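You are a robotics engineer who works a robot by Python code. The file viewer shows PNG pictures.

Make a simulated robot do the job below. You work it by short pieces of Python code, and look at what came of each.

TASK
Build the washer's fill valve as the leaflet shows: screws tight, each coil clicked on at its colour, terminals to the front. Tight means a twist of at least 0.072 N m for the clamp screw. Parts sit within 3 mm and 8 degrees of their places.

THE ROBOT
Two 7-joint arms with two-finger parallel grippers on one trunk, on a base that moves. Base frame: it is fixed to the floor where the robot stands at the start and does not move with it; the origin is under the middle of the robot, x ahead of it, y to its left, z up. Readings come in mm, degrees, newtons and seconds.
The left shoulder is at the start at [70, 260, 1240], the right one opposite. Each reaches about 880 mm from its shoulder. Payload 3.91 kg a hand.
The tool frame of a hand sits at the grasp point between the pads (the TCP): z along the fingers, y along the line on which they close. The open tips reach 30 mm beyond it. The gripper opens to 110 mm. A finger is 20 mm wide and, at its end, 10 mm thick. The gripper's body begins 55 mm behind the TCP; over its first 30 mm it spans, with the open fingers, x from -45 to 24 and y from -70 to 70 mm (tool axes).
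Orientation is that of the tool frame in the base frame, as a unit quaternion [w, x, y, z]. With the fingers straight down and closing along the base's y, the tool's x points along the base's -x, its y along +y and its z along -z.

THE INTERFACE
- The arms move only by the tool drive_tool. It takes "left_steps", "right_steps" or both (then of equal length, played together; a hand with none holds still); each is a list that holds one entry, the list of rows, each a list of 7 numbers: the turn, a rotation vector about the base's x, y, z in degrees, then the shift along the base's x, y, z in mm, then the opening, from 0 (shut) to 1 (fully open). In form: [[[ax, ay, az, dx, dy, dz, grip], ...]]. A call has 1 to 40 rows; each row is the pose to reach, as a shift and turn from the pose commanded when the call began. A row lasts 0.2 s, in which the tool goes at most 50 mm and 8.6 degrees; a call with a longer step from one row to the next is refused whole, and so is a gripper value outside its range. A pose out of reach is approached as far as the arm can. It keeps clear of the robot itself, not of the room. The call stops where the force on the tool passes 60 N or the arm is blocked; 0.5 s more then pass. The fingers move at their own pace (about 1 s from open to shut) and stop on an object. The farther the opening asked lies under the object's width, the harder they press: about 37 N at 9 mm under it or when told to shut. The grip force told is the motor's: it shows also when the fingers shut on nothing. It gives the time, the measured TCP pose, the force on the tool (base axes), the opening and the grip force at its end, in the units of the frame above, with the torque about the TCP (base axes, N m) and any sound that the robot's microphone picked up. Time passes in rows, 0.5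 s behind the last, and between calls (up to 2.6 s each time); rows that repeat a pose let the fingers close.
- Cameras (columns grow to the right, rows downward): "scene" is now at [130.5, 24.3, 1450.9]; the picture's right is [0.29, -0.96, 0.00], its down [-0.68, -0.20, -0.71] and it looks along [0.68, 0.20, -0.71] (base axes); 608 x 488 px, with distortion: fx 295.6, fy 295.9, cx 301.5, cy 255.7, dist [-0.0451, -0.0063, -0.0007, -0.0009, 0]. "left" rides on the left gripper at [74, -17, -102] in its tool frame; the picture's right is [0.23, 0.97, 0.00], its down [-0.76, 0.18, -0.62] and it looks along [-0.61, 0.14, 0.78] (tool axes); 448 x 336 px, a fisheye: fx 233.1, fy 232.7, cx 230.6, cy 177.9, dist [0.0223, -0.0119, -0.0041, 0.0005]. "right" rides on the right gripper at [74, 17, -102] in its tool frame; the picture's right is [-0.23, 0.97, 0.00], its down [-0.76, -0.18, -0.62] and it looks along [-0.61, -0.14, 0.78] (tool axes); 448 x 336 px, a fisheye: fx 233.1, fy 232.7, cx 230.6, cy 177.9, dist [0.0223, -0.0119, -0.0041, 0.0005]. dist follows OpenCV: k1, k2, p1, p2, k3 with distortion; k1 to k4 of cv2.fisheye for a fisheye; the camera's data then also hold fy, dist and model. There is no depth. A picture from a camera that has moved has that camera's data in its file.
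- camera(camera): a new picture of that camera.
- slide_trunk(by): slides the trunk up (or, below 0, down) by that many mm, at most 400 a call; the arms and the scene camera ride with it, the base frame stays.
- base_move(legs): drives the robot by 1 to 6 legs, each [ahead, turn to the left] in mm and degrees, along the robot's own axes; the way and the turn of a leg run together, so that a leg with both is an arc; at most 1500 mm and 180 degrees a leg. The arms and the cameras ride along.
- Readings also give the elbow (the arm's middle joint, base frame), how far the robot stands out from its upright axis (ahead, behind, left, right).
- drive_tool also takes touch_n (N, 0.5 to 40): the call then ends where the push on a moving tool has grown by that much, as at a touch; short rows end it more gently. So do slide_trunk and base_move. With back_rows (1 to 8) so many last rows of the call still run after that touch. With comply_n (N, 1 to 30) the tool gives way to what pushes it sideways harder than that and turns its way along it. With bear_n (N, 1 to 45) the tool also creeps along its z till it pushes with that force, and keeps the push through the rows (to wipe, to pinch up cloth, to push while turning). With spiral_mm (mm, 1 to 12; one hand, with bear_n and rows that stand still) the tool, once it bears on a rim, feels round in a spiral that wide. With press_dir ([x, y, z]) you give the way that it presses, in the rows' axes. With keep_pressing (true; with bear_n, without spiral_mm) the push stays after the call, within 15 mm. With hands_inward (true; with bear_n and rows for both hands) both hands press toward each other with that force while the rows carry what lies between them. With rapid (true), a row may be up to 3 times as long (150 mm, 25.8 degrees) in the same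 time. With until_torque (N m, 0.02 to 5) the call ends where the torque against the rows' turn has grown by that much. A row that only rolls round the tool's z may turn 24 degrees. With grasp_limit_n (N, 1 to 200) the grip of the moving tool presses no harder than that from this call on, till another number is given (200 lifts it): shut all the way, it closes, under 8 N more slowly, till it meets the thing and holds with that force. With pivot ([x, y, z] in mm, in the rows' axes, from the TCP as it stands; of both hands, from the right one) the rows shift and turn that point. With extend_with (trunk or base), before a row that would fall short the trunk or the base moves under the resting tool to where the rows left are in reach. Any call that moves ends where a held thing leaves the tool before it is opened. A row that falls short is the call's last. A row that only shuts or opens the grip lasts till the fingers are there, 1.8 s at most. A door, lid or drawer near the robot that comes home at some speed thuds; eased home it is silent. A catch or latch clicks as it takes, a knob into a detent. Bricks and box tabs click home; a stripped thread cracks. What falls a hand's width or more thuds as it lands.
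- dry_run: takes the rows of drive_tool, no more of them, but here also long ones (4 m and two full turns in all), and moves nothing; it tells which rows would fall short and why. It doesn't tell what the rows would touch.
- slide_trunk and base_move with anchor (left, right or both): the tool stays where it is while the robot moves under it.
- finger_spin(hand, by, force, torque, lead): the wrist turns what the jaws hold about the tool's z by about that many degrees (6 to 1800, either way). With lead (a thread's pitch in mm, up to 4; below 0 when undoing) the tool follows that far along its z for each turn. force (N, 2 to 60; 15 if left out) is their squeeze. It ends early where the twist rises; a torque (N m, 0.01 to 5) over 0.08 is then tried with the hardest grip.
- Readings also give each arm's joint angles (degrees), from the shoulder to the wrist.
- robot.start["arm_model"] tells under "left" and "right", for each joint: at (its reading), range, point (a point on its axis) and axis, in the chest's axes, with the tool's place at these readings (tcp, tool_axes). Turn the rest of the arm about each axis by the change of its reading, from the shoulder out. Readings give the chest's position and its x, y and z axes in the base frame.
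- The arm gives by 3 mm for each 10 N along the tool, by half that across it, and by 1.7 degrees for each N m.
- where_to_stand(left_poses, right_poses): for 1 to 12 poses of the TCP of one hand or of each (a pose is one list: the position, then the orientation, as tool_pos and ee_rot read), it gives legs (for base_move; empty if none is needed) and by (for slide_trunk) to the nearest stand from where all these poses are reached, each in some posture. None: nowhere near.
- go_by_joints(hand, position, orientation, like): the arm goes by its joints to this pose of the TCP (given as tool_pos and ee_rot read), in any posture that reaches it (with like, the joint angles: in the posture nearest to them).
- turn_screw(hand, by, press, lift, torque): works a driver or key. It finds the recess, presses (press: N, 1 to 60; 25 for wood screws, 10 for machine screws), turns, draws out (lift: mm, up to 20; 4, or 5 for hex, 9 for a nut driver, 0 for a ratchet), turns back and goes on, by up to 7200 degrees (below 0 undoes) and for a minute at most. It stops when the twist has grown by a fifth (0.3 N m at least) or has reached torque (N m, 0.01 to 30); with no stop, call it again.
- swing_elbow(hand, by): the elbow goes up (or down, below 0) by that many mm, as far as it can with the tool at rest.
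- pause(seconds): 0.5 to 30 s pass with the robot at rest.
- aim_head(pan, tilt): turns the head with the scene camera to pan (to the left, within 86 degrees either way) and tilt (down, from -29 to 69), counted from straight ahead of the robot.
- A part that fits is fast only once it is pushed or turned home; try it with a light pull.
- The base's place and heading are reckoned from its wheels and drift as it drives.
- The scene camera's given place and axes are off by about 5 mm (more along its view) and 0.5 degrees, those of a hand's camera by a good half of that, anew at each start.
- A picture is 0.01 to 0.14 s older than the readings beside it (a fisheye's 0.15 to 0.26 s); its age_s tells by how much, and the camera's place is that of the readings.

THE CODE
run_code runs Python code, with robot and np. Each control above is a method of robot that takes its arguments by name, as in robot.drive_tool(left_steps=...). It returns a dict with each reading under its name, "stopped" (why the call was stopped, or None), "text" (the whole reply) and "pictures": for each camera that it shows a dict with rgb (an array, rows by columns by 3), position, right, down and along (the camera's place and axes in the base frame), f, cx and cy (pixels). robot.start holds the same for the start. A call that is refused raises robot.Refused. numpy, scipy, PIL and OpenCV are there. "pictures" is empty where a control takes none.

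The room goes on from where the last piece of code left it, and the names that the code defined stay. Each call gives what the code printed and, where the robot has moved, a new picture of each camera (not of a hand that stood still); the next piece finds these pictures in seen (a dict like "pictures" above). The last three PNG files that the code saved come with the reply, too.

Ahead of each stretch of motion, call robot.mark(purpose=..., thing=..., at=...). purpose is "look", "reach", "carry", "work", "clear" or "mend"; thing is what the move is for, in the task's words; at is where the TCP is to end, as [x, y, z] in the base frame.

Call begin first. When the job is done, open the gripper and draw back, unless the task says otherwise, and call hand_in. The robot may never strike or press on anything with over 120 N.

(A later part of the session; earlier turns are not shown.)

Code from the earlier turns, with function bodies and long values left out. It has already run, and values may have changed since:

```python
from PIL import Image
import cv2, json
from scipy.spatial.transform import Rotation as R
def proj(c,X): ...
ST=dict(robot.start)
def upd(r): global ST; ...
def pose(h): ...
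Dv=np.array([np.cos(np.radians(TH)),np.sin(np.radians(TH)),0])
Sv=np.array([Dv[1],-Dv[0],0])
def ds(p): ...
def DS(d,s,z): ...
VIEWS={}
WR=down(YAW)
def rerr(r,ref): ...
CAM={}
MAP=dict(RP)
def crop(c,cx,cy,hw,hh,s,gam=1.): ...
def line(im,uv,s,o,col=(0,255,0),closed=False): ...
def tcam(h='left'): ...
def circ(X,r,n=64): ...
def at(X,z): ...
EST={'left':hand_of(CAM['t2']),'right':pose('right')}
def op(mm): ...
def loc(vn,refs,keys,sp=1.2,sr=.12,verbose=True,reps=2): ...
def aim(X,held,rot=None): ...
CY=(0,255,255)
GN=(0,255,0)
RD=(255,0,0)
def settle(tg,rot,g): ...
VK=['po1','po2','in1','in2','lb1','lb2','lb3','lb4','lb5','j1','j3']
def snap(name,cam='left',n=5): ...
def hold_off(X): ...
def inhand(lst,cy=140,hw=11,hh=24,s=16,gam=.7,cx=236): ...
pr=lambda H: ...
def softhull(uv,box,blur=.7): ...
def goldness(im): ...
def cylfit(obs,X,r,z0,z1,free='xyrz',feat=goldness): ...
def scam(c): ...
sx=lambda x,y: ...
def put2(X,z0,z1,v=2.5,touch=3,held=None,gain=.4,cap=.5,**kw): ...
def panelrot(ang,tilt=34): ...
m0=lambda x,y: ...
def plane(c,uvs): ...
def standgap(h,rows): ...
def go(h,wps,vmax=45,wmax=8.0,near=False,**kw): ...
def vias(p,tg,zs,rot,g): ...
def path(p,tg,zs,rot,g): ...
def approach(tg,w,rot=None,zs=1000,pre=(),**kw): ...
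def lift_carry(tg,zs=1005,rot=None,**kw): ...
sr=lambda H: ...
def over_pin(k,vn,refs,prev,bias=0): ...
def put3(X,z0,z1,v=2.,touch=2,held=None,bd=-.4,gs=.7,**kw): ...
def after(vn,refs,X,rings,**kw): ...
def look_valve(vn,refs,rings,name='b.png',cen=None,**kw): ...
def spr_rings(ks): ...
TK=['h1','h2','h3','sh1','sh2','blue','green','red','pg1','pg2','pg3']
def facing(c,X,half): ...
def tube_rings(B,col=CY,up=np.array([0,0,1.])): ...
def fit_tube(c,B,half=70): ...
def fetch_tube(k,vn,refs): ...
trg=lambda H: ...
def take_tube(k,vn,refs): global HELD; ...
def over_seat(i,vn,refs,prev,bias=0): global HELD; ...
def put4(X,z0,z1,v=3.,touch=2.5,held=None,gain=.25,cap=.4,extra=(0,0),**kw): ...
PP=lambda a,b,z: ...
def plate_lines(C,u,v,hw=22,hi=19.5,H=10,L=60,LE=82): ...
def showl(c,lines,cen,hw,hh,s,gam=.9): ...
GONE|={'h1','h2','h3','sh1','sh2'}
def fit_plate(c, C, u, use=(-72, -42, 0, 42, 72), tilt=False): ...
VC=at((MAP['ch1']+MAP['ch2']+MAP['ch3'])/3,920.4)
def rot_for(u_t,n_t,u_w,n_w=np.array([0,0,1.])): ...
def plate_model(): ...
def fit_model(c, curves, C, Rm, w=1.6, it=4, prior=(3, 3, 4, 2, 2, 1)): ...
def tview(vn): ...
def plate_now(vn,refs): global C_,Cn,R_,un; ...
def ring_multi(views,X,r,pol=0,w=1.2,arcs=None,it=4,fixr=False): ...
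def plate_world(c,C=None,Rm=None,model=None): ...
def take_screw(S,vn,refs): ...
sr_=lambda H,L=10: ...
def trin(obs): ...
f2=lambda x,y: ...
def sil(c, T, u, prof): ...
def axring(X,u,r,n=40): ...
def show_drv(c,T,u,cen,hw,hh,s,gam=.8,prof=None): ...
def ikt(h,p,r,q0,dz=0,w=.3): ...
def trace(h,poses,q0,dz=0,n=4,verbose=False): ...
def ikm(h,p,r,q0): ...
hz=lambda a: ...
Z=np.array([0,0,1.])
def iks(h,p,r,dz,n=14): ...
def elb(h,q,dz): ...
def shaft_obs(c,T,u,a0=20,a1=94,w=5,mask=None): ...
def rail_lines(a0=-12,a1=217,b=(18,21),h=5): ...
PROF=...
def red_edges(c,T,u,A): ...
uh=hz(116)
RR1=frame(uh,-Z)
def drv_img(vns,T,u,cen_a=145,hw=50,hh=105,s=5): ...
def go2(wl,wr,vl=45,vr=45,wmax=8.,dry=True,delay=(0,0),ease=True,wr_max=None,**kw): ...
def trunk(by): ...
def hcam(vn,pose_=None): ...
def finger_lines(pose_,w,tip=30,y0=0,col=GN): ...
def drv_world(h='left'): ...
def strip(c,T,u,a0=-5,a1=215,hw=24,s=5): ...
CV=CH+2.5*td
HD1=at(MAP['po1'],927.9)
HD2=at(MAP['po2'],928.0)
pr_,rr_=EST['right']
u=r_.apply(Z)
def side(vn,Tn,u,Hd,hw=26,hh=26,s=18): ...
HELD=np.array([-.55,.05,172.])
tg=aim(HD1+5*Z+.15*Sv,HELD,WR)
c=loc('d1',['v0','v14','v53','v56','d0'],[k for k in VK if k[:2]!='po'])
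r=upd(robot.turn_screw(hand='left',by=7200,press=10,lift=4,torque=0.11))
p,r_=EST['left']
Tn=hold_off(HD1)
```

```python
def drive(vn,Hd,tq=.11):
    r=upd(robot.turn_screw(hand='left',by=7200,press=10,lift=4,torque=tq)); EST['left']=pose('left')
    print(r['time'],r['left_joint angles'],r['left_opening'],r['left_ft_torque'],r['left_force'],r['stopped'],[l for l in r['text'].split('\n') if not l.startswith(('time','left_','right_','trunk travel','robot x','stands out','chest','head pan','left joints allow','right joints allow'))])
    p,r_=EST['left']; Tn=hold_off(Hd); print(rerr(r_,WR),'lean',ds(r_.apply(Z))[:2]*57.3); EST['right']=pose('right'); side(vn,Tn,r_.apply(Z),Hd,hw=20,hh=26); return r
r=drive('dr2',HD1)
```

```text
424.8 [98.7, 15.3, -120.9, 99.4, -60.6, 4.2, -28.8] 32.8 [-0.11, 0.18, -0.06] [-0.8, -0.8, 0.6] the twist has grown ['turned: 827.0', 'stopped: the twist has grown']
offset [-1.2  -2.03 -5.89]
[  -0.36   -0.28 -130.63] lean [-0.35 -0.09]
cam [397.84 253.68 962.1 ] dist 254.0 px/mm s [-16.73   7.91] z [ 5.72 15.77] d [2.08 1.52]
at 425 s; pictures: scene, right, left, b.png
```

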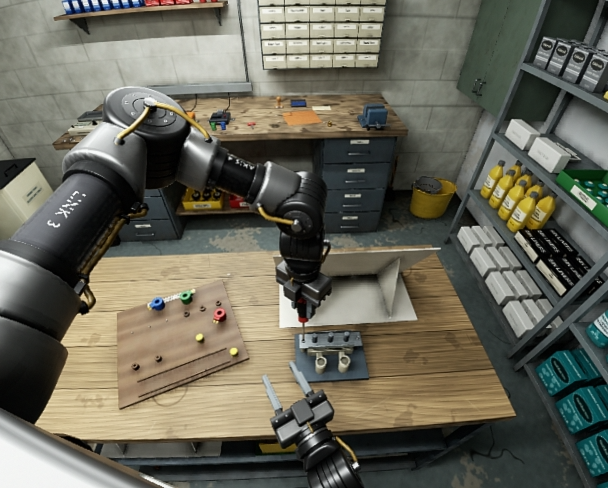

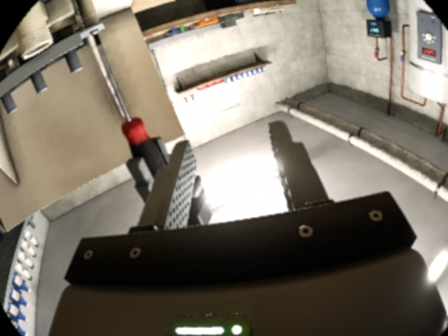

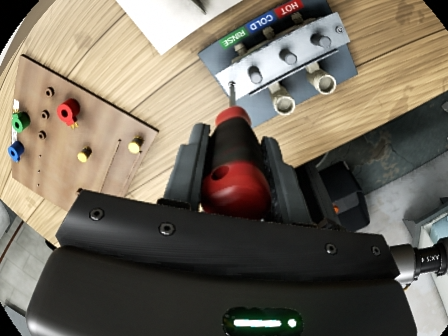

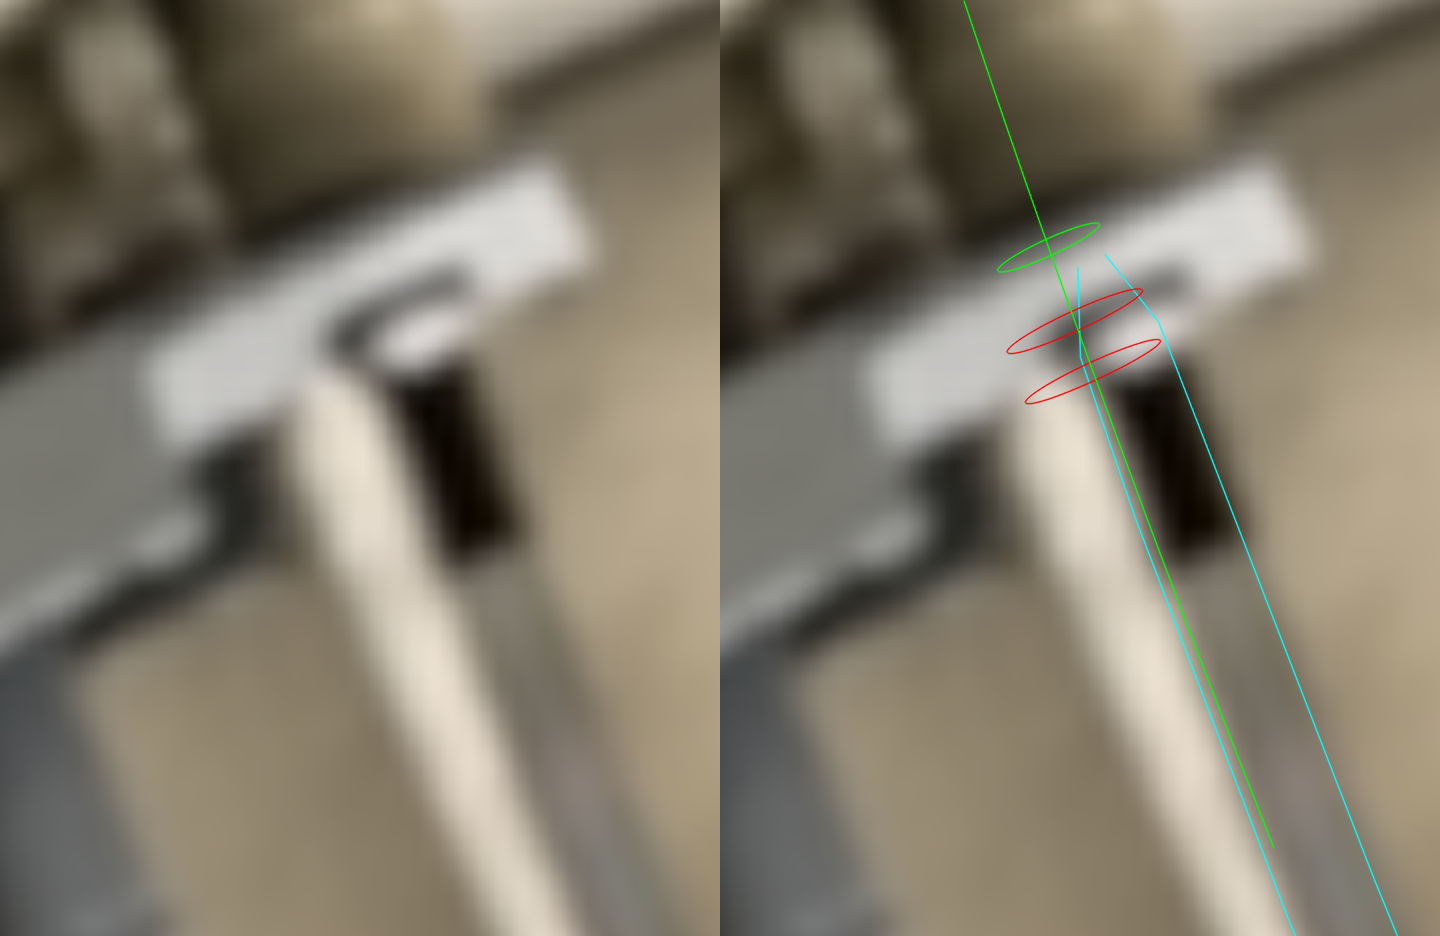

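```python
print(r['text'])
rr_=robot.camera(camera='left'); print([k for k in rr_],rr_['text'][:300])
snap('d3'); VIEWS['d3']['extra']=VIEWS['d0']['extra']; c=loc('d3',['v0','v14','v52','v41','d0'],[k for k in VK if k[:2]!='po']); Tn=hold_off(HD1)
C_,R_=plate_world(c,model=plate_model()[:5]+[np.linspace([82,-18,0],[82,18,0],10),np.linspace([0,22,10],[58,22,10],10),np.linspace([0,-22,10],[58,-22,10],10)])
Image.fromarray(showl(c,plate_lines(C_,R_[:,0],R_[:,1],hi=20)+[(circ(at(HD1,923.2),4),RD),(circ(HD2,4),RD)]+[(circ(MAP[k],10.55),RD) for k in('in1','in2')],VC-10*Dv,80,60,8)).save('a.png')
```

```text
time: 424.8
left_tool_pos: [703.8, 9.6, 1094.0]
left_ee_rot: [0.001, 0.989, -0.149, -0.003]
left_force: [-0.8, -0.8, 0.6]
left_ft_torque: [-0.11, 0.18, -0.06]
left_opening: 32.8
left_grip_force: 36.8
left_joint angles: [98.7, 15.3, -120.9, 99.4, -60.6, 4.2, -28.8]
left_elbow: [621.1, 197.8, 1475.1]
right_tool_pos: [547.7, -8.8, 1034.8]
right_ee_rot: [0.64, -0.296, 0.644, 0.298]
right_force: [-0.6, -0.6, -0.1]
right_ft_torque: [0.0, -0.03, -0.02]
right_opening: 50.0
right_grip_force: 0.0
right_joint angles: [20.9, 8.0, -102.6, 95.6, 55.1, -12.0, 16.2]
right_elbow: [426.8, -433.7, 1076.1]
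trunk travel left (down, up): [-943.0, -3.0]
robot x, y, heading: [207.4, -167.0, 4.4]
stands out: [608.0, 284.0, 407.0, 343.0]
chest position: [208.3, -167.9, 1432.3]
chest axes: [[0.997, 0.0775, -0.0006], [-0.0775, 0.997, -0.0004], [0.0005, 0.0005, 1.0]]
head pan, tilt: [16.6, 45.0]
turned: 827.0
stopped: the twist has grown
['stopped', 'text', 'taken', 'pictures'] taken
d3 dpos [-2.86 -1.01 -1.48] drot [-0.26  0.1  -0.61] sd [0.66 0.59 1.04] patches [2, 2, 2, 4, 1] res {'in1': [0.1, 0.4]}
   hand [ 647.79  269.96 1093.37] [  -0.33   -0.05 -130.96] est was [ 649.25  271.84 1094.  ] read [ 649.25  271.84 1094.  ]
offset [-2.37 -3.45 -6.52]
plate [ 0.94 -0.55 -6.55] [ 2.98 -0.14 -2.39] holes [-2.97 -0.22 -1.53] [ 4.52 -0.65 -7.53] 0.19 80
at 425 s; pictures: a.png
```

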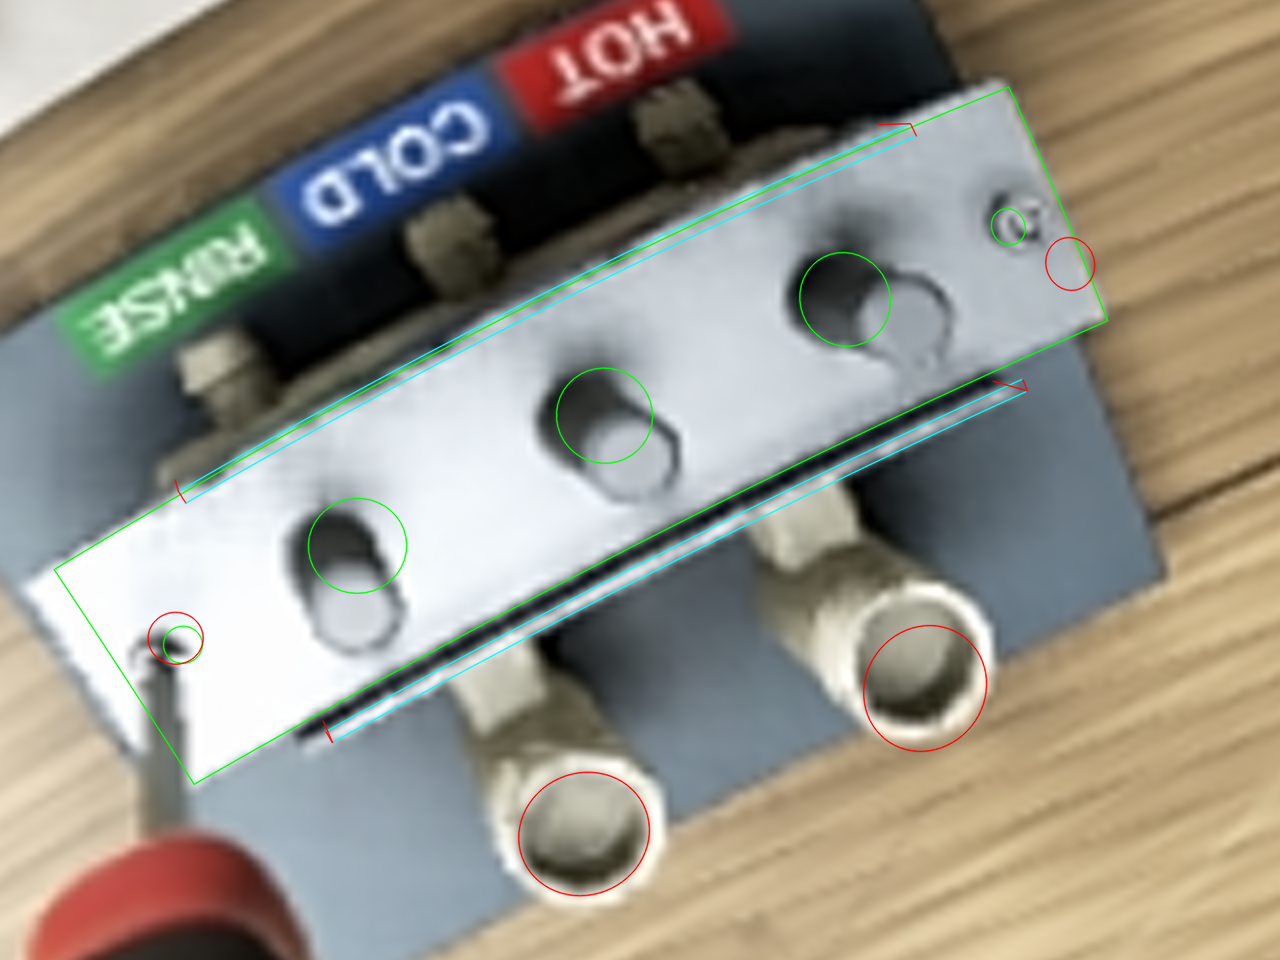

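```python
c=loc('d3',['v0','v14','v52','t34','t22','t9','t16','d0'],[k for k in TK if k not in GONE],reps=3)
def ort(c,z,box=(520,740,200,480),res=.4):
    d_,s_=np.meshgrid(np.arange(box[1],box[0],-res),np.arange(box[2],box[3],res),indexing='ij'); X=d_[...,None]*Dv+s_[...,None]*Sv+z*Z
    uv=proj(c,X.reshape(-1,3)).reshape(*d_.shape,2).astype(np.float32); return cv2.remap(c['rgb'],uv[...,0],uv[...,1],cv2.INTER_CUBIC)
print(DS(1,0,0),Dv)
snap('S10','scene')
a_=np.hstack([ort(CAM['d0'],871),ort(c,871)]); b_=np.hstack([ort(scam(VIEWS['S8']),871),ort(scam(VIEWS['S10']),871)])
im=np.ascontiguousarray(np.vstack([a_,b_]))
for ox in(0,700):
    for oy in(0,550):
        cv2.rectangle(im,(ox+int((250-200)/.4),oy+int((740-700)/.4)),(ox+int((441-200)/.4),oy+int((740-561)/.4)),(0,255,0),1)
Image.fromarray(im).save('a.png')
```

```text
d3 dpos [-3.66  0.63 -4.99] drot [-0.08 -0.01  0.52] sd [0.76 1.04 0.47] patches [1, 1, 2, 3, 1] res {'pg1': [1.1, 1.0], 'pg2': [1.5, -5.6], 'pg3': [-0.8, 0.6]}
   hand [ 646.14  272.63 1090.1 ] [  -0.36   -0.31 -129.83] est was [ 647.79  269.96 1093.37] read [ 649.25  271.84 1094.  ]
[0.92 0.4  0.  ] [0.92 0.4  0.  ]
at 425 s; pictures: a.png
```

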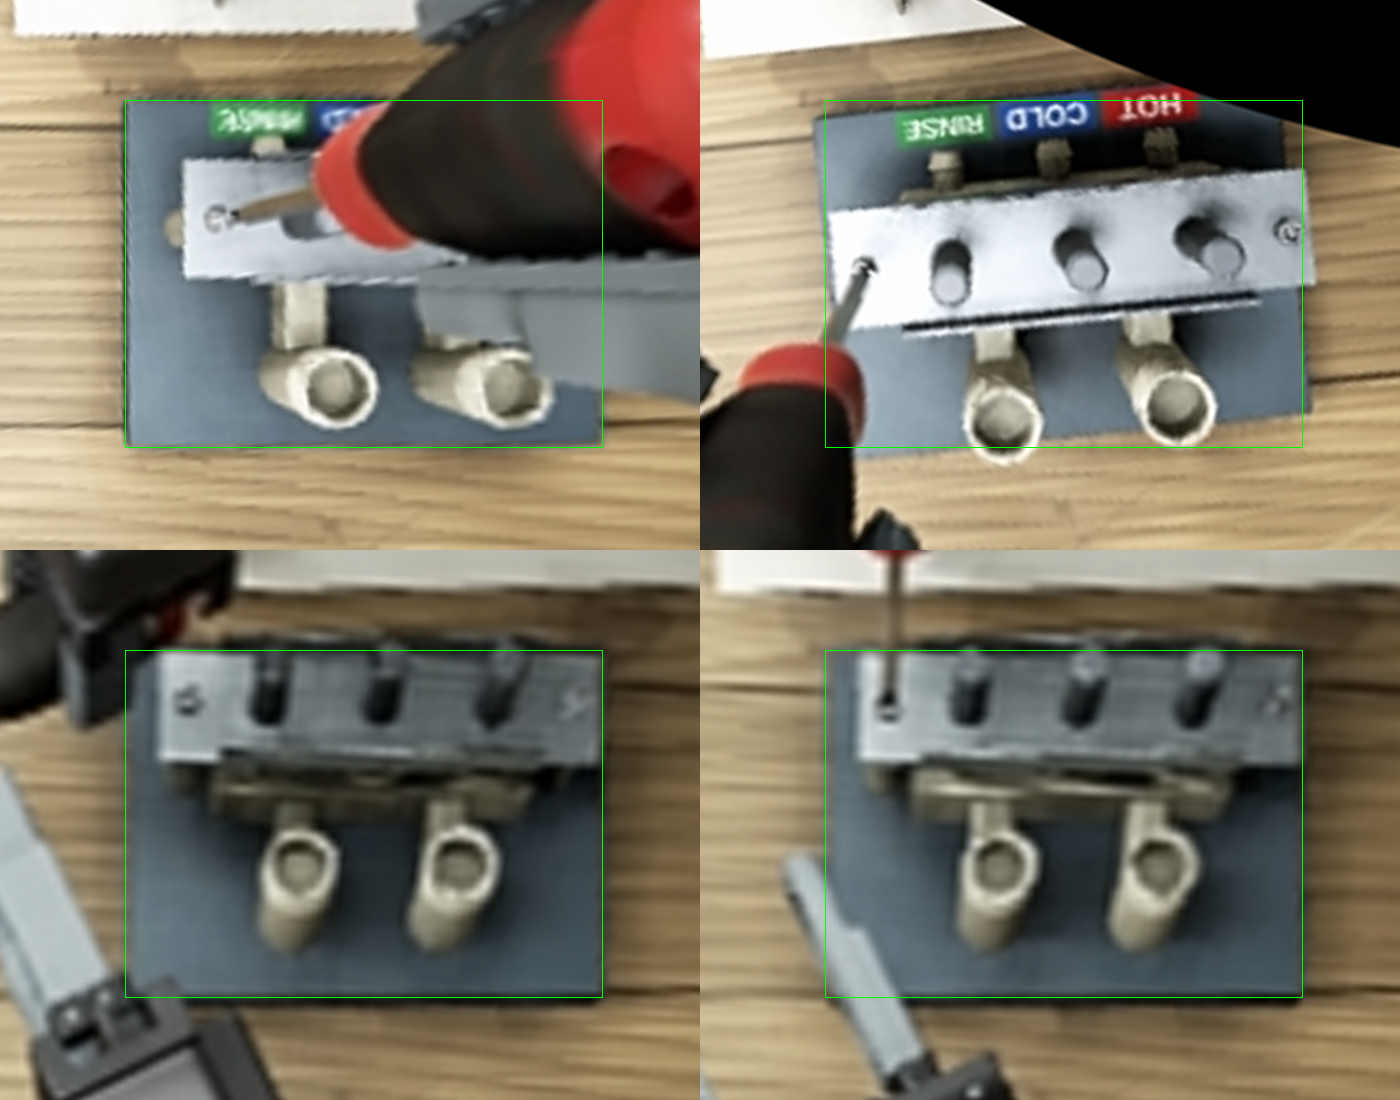

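```python
def twist_check(tq=.10,step=1.2,n=32,F=8):
    p,r_=pose('left'); ax=r_.apply(Z); j0=ST['left_joint angles'][6]
    rows=[[0.]*7]*3+[[float(x) for x in ax*step*(i+1)]+[0.,0.,0.,0.] for i in range(n)]
    r=upd(robot.drive_tool(left_steps=[rows],bear_n=F,until_torque=tq)); EST['left']=pose('left')
    print(r['time'],'turned',np.degrees((EST['left'][1]*r_.inv()).as_rotvec()@ax).round(1),'z',r['left_tool_pos'][2],'F',r['left_force'],'T',r['left_ft_torque'],r['stopped'])
    print([l for l in r['text'].split('\n') if not l.startswith(('time','left_','right_','trunk travel','robot x','stands out','chest','head pan','left joints allow','right joints allow'))]); return r
robot.mark(purpose='work',thing='screw',at=list(pose('left')[0]))
r=twist_check()
```

```text
428.2 turned 11.1 z 1094.0 F [-0.7, -0.3, 0.0] T [-0.11, 0.19, 0.05] stopped in row 14 (left hand): the torque grew by the amount asked; the commanded pose is now the measured one
['stopped in row 14 (left hand): the torque grew by the amount asked; the commanded pose is now the measured one']
at 428 s; pictures: scene, right, left
```

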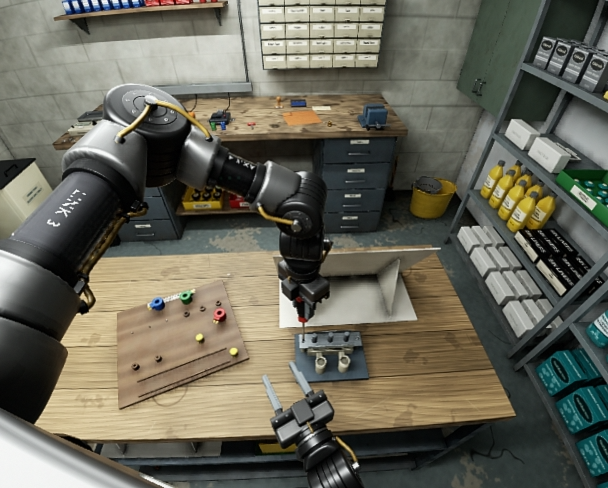

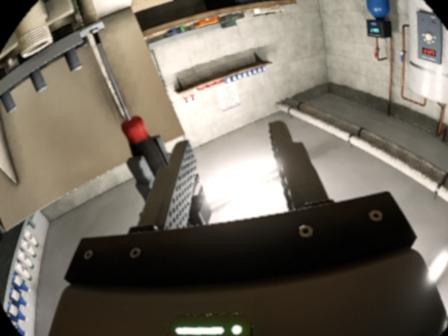

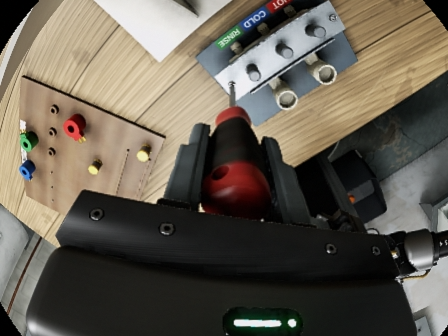

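```python
def twist(deg,n=3,F=8,still=2,reads=2):
    p,r_=pose('left'); ax=r_.apply(Z)
    rows=[[0.]*7]*2+[[float(x) for x in ax*deg*(i+1)/n]+[0.,0.,0.,0.] for i in range(n)]; rows+=[rows[-1]]*still
    r=upd(robot.drive_tool(left_steps=[rows],bear_n=F,keep_pressing=True)); T_=[r['left_ft_torque'][2]]
    ex=[l for l in r['text'].split('\n') if not l.startswith(('time','left_','right_','trunk travel','robot x','stands out','chest','head pan','left joints allow','right joints allow'))]
    for k in range(reads): r2=upd(robot.pause(seconds=.5)); T_.append(r2['left_ft_torque'][2])
    EST['left']=pose('left')
    print(ST['time'],'turned',np.degrees((EST['left'][1]*r_.inv()).as_rotvec()@ax).round(1),'z',ST['left_tool_pos'][2],'F',r['left_force'],'Tz',T_,r['stopped'],ex,[l for l in ST['text'].split('\n') if 'mean' in l]); return np.mean(T_)
twist(4)
```

```text
430.7 turned 3.9 z 1093.7 F [-1.4, 0.4, 6.5] Tz [0.21, 0.13, 0.14] None [] ['left_mean force: [-0.95, 0.22, 6.63]', 'right_mean force: [-0.01, 0.11, 0.16]']
at 431 s; pictures: scene, right, left
```

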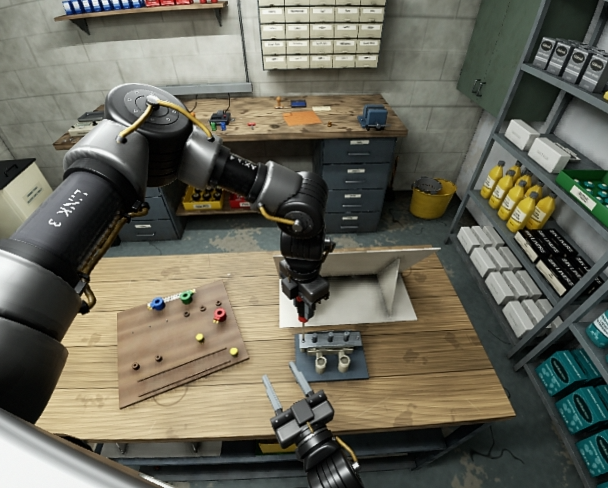

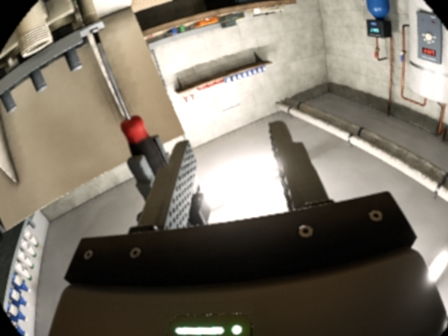

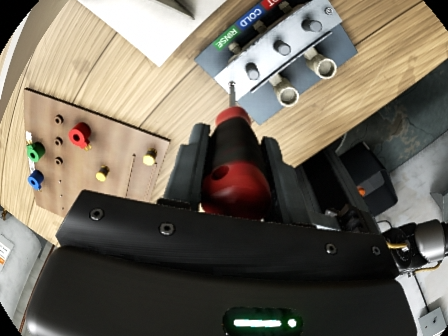

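```python
p,r_=pose('left'); yaw_=rerr(r_,WR)[2]; rb=R.from_euler('z',2.5,degrees=True)*r_; RS=R.from_euler('z',-90,degrees=True)*WR
p=aim(at(HD1,921.3),HELD,r_); EST['left']=(p,r_); tg=aim(HD2+8*Z,HELD,RS)
robot.mark(purpose='carry',thing='screwdriver',at=list(tg))
mix=lambda a,b,t:R.from_rotvec((b*a.inv()).as_rotvec()*t)*a
go('left',[(p+3*Z,rb,0),(p+12*Z,rb,0),(at(p,1138)+4*Sv,mix(rb,RS,.1),0),(at(tg,1140)-12*Sv,RS,0),(at(tg,1125),RS,0)]+settle(tg,RS,0),vmax=28,ease=False,dry=True)
def tipview(vn,refs,Hd):
    snap(vn); VIEWS[vn]['extra']=VIEWS['d0']['extra']; c=loc(vn,refs,[k for k in VK if k[:2]!='po']); Tn=hold_off(Hd); p,r_=EST['left']; u=r_.apply(Z)
    Image.fromarray(np.hstack([showl(c,[(L,CY) for L in sil(c,Tn,u,PROF)]+[(circ(Hd,4),RD)],Tn+[0,0,15],20,28,18),showl(tview('d0'),[(L,CY) for L in sil(tcam(),HELD,Z,PROF)],HELD-15*Z,20,28,18)])).save('a.png'); return Tn,u
Tn,u=tipview('d4',['v13','v37','v57','v52','d0'],HD2); EST['right']=pose('right'); cr=side('dr3',Tn,u,HD2,hw=20,hh=26)
```

```text
left t=434.9 read [ 648.67  413.88 1105.1 ] est [ 650.1   417.32 1108.  ] rot [  0.3   0.2 -90.3] F [-0.3 -0.6 -1.1] T [0.0, -0.02, 0.0] open 32.8 gf 36.5 stop: 
d4 dpos [1.86 2.96 2.51] drot [-0.11  0.06 -0.06] sd [0.31 0.35 0.29] patches [15, 20, 15, 16, 35] res {'in1': [0.1, -0.1], 'lb1': [-0.3, 0.1], 'lb3': [0.0, 0.0], 'lb4': [-0.0, -0.1], 'j1': [-0.8, -0.3]}
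   hand [ 650.75  416.42 1106.71] [  0.25   0.24 -90.19] est was [ 650.1   417.32 1108.  ] read [ 648.67  413.88 1105.1 ]
offset [ 1.57 -0.93  6.71]
cam [397.81 253.99 960.8 ] dist 302.0 px/mm s [-9.73  8.99] z [ 6.24 13.7 ] d [ 7.13 -4.04]
at 435 s; pictures: scene, right, left, a.png, b.png
```

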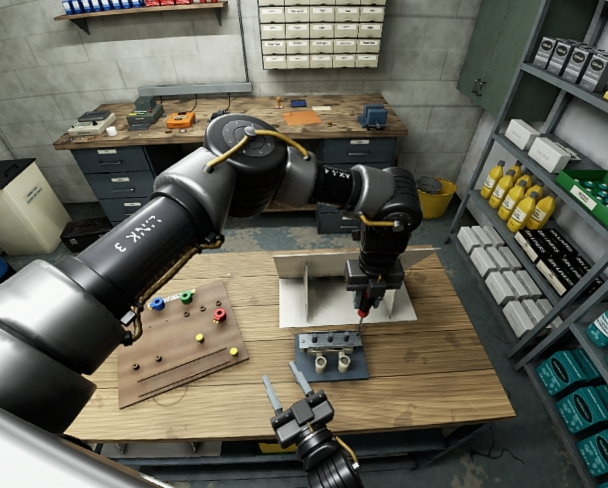

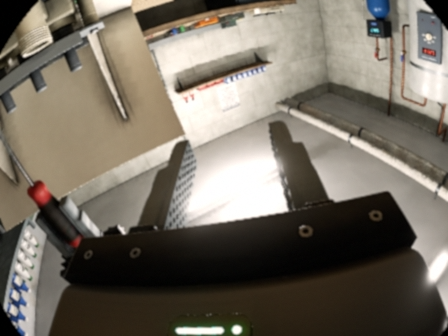

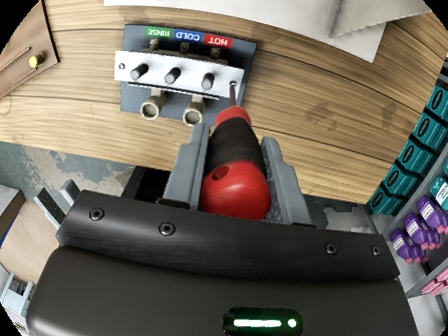

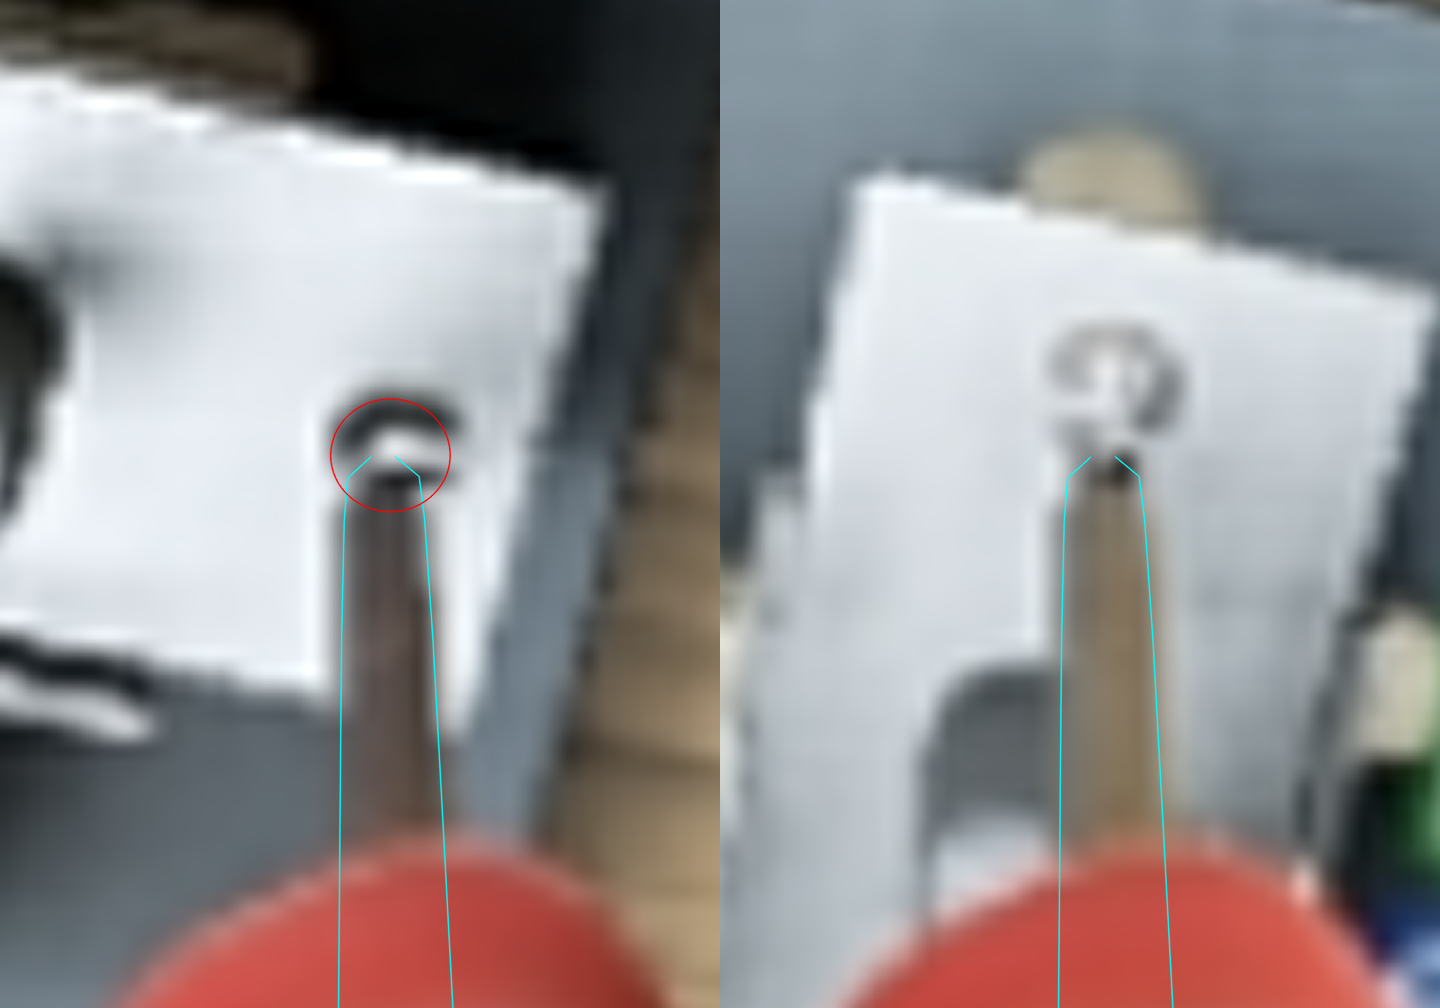

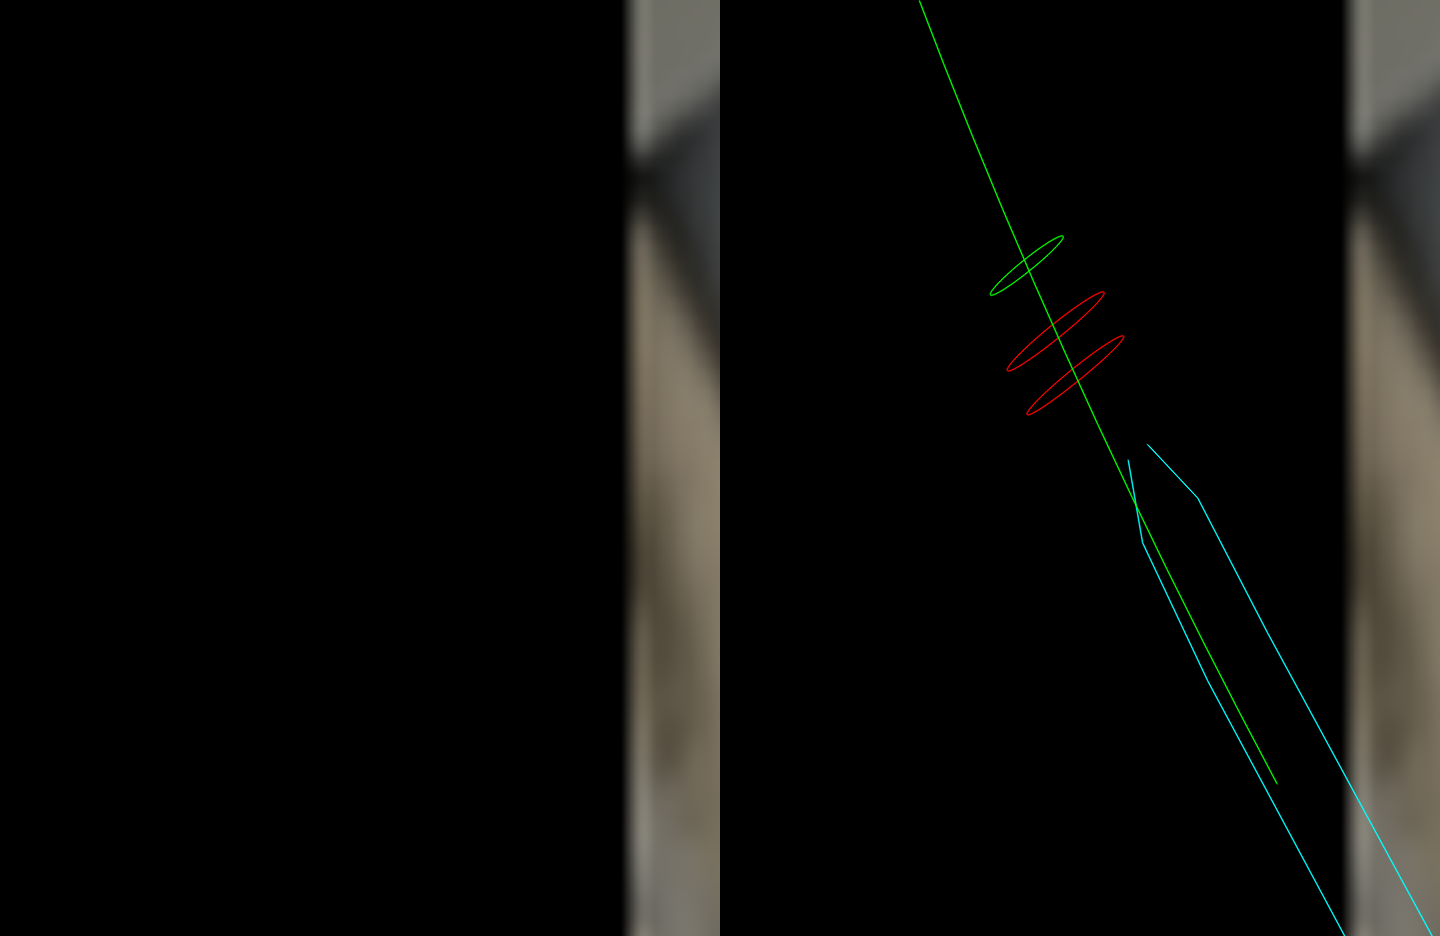

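```python
p,r_=EST['left']; tg=aim(HD2+5.5*Z+.5*Dv+.2*Sv,HELD,RS); print(ds(tg-p))
robot.mark(purpose='work',thing='screw',at=list(aim(HD2-7*Z,HELD,RS)))
go('left',[(tg+.5*Z,RS,0),(tg,RS,0)],vmax=5,ease=False)
Tn,u=tipview('d5',['v13','v37','v57','d0','d4'],HD2)
assert np.linalg.norm((Tn-HD2-.4*Dv-.3*Sv)[:2])<1.3 and 3<(Tn-HD2)[2]<9
def drive(Hd,tq=.11):
    r=upd(robot.turn_screw(hand='left',by=7200,press=10,lift=4,torque=tq)); EST['left']=pose('left')
    print(r['time'],r['left_joint angles'],r['left_opening'],r['left_ft_torque'],r['left_force'],r['stopped'],[l for l in r['text'].split('\n') if not l.startswith(('time','left_','right_','trunk travel','robot x','stands out','chest','head pan','left joints allow','right joints allow'))])
    p,r_=EST['left']; Tn=hold_off(Hd); print(rerr(r_,WR),'lean',ds(r_.apply(Z))[:2]*57.3); return r
r=drive(HD2)
```

```text
[-0.15  1.1  -1.21]
left t=435.6 read [ 648.31  415.69 1103.4 ] est [ 650.6   417.52 1105.5 ] rot [  0.2   0.1 -89.8] F [ 0.1  0.6 -0.6] T [-0.02, 0.0, 0.02] open 32.8 gf 36.7 stop: 
d5 dpos [1.83 2.88 2.12] drot [-0.18  0.09 -0.03] sd [0.26 0.26 0.22] patches [17, 20, 14, 35, 116] res {'in1': [0.2, -0.1], 'lb1': [-0.1, 0.0], 'lb3': [-0.1, 0.0], 'lb4': [-0.1, 0.1], 'j1': [-1.0, -0.6]}
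   hand [ 650.39  417.43 1105.7 ] [  0.26   0.25 -89.67] est was [ 650.6   417.52 1105.5 ] read [ 648.31  415.69 1103.4 ]
offset [1.25 0.08 5.7 ]
491.7 [108.4, -15.0, -146.7, 78.6, -30.8, 27.9, -123.0] 33.1 [0.03, -0.02, 0.02] [0.1, 0.2, -0.7] None ['turned: 970.0']
offset [-0.9  -2.22  0.6 ]
[  0.27   0.15 118.3 ] lean [-0.12 -0.22]
at 492 s; pictures: scene, right, left, a.png
```

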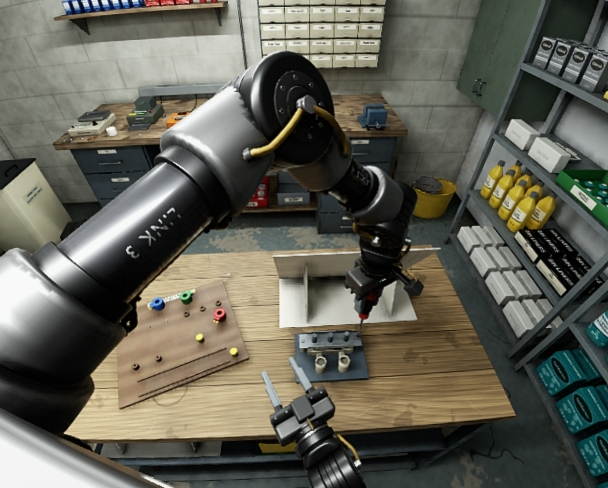

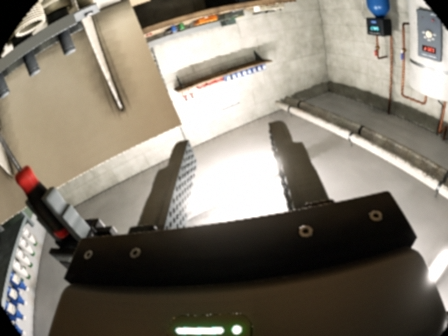

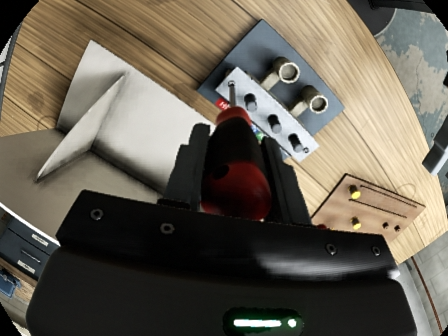

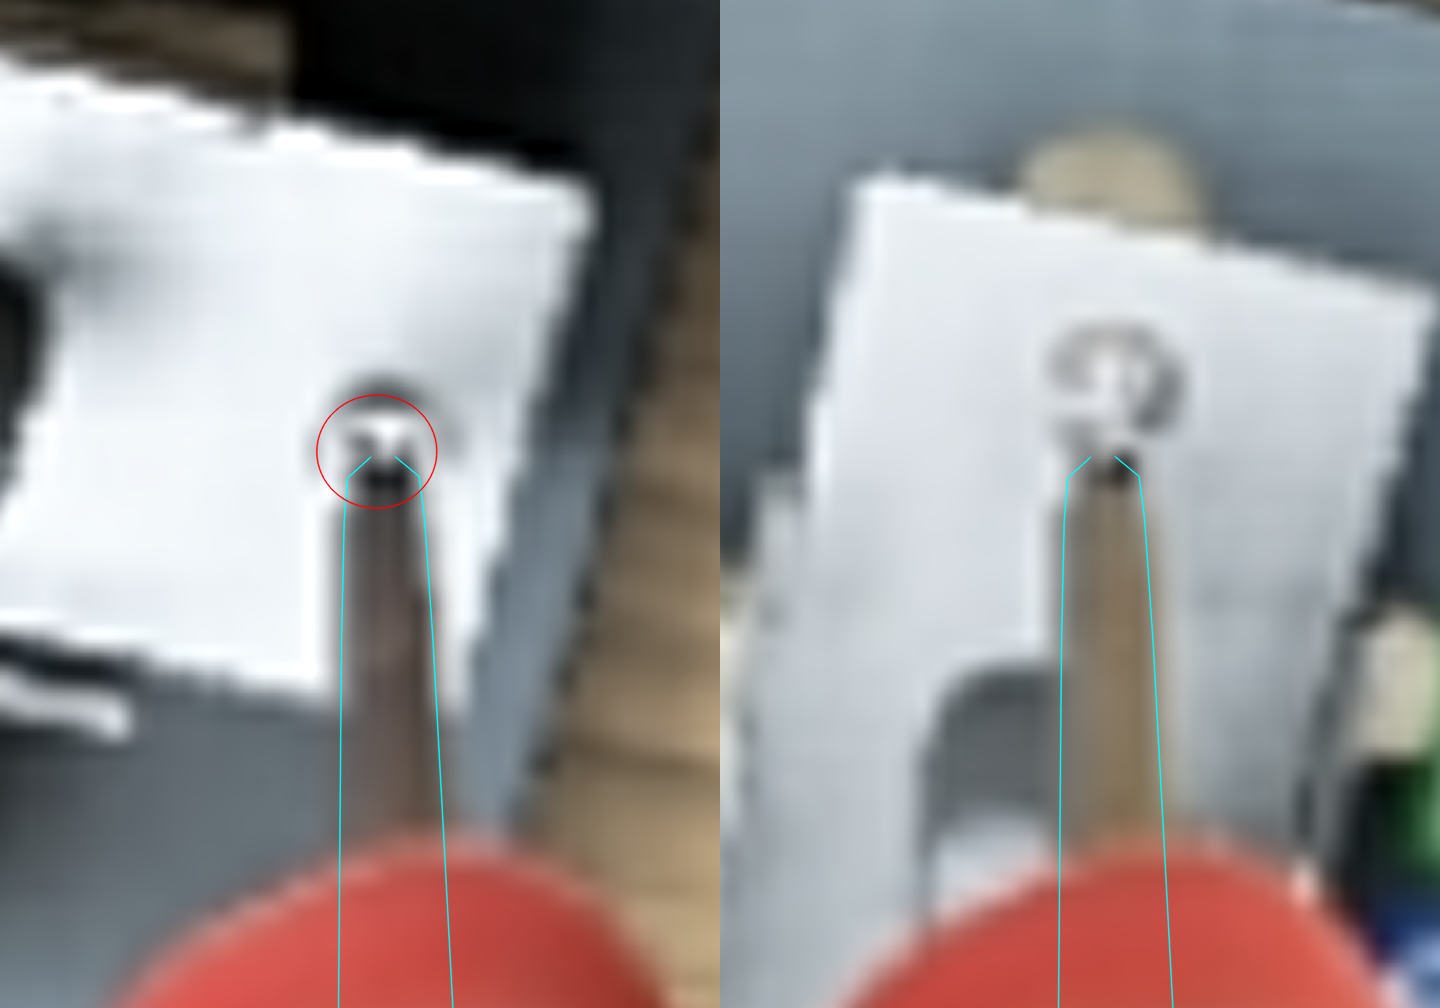

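```python
print(ds(pose('right')[0]),ST['chest position'])
r=drive(HD2); print(ds(pose('right')[0]),ST['chest position'])
```

```text
[ 498.58  226.39 1053.5 ] [209.0, -168.5, 1432.6]
533.9 [98.3, -8.0, -125.3, 72.3, -57.5, 18.6, 65.5] 33.1 [-0.05, 0.16, -0.1] [-0.7, 0.3, 0.9] the twist has grown ['turned: 898.0', 'stopped: the twist has grown']
offset [-1.08 -2.11 -6.49]
[  0.52  -0.48 -36.57] lean [-0.29 -0.63]
[ 498.06  226.59 1067.1 ] [210.0, -169.9, 1432.6]
at 534 s; pictures: scene, right, left
```

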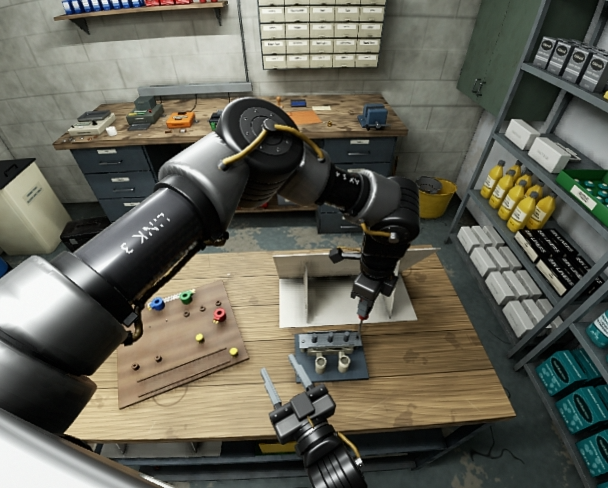

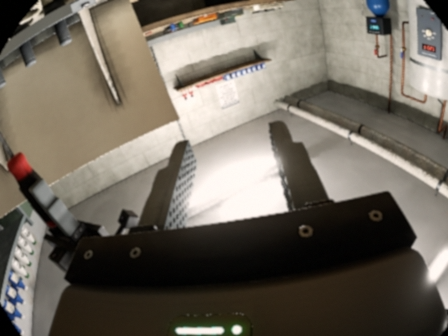

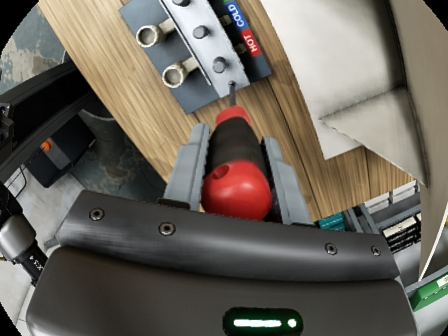

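```python
robot.mark(purpose='work',thing='screw',at=list(pose('left')[0]))
t_=twist(13,n=7,reads=1)
```

```text
536.8 turned 12.8 z 1093.2 F [-1.0, 0.4, 5.9] Tz [0.22, 0.13] None [] ['left_mean force: [-0.74, -0.08, 6.33]', 'right_mean force: [0.11, 0.08, 0.13]']
at 537 s; pictures: scene, right, left
```

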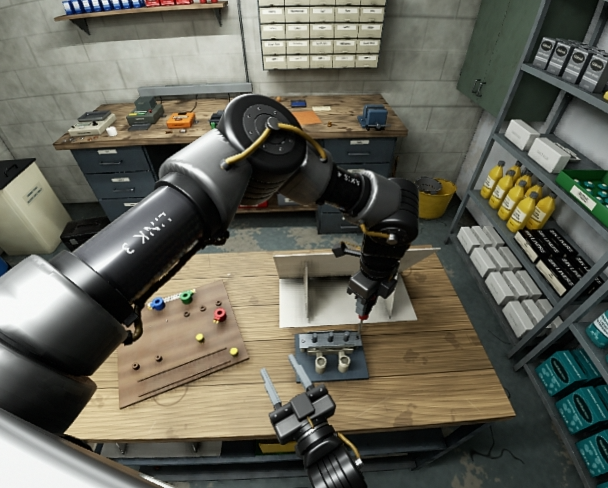

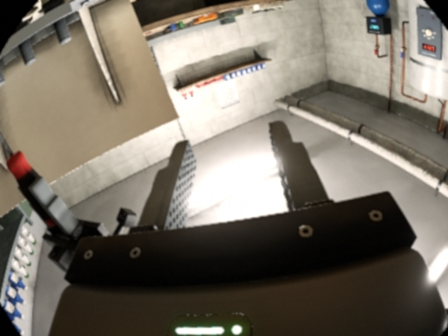

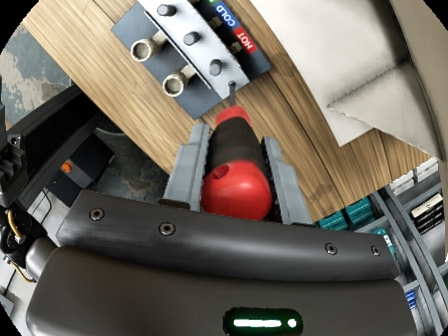

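```python
p,r_=pose('left'); rb=R.from_euler('z',3,degrees=True)*r_
p=aim(at(HD2,921.3),HELD,r_); EST['left']=(p,r_); RB=R.from_euler('z',-4,degrees=True)*WR; tg=aim(CV-111.5*Z,HELD,RB)
EST['right']=pose('right')
robot.mark(purpose='carry',thing='screwdriver',at=list(tg))
go2([(p+3*Z,rb,0),(p+12*Z,rb,0),(at(p,1141)-6*Sv-4*Dv,mix(rb,RB,.1),0),(at(p*.4+tg*.6,1141),mix(rb,RB,.8),0),(at(tg,1108),RB,0)]+settle(tg,RB,0),[(CV-62*uh,RR1,op(50))],vl=34,vr=10,delay=(0,8),ease=False)
snap('h4'); snap('hr4','right'); cl=hcam('h4'); cr=hcam('hr4'); p,r_=EST['left']; T,u=p+r_.apply(HELD),r_.apply(Z)
Image.fromarray(showl(cl,finger_lines(EST['right'],50)+[(L,CY) for L in sil(cl,T,u,PROF)],CV-30*uh,70,60,8)).save('a.png')
Image.fromarray(strip(cr,T,u,s=7)).save('b.png')
```

```text
left t=541.3 read [ 588.97  181.51 1086.1 ] est [ 588.89  182.2  1088.5 ] rot err [ 0.  -0.  -0.1] F [-0.5 -0.1 -0.4] open 33.1 gf 37.3 [96.7, 28.0, -119.7, 121.5, -64.0, -8.4, 104.9]
right t=541.3 read [ 535.02  209.3  1026.7 ] est [ 533.18  209.93 1028.  ] rot err [ 0.2 -0.2  0. ] F [0.6 0.4 0.5] open 50.0 gf 0.1 [22.3, 4.0, -99.4, 88.0, 50.9, -11.4, 20.8]
None [] [207.7, -168.0, 1432.7]
n [-0.34 -0.94 -0.  ]
at 541 s; pictures: scene, right, left, a.png, b.png
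```

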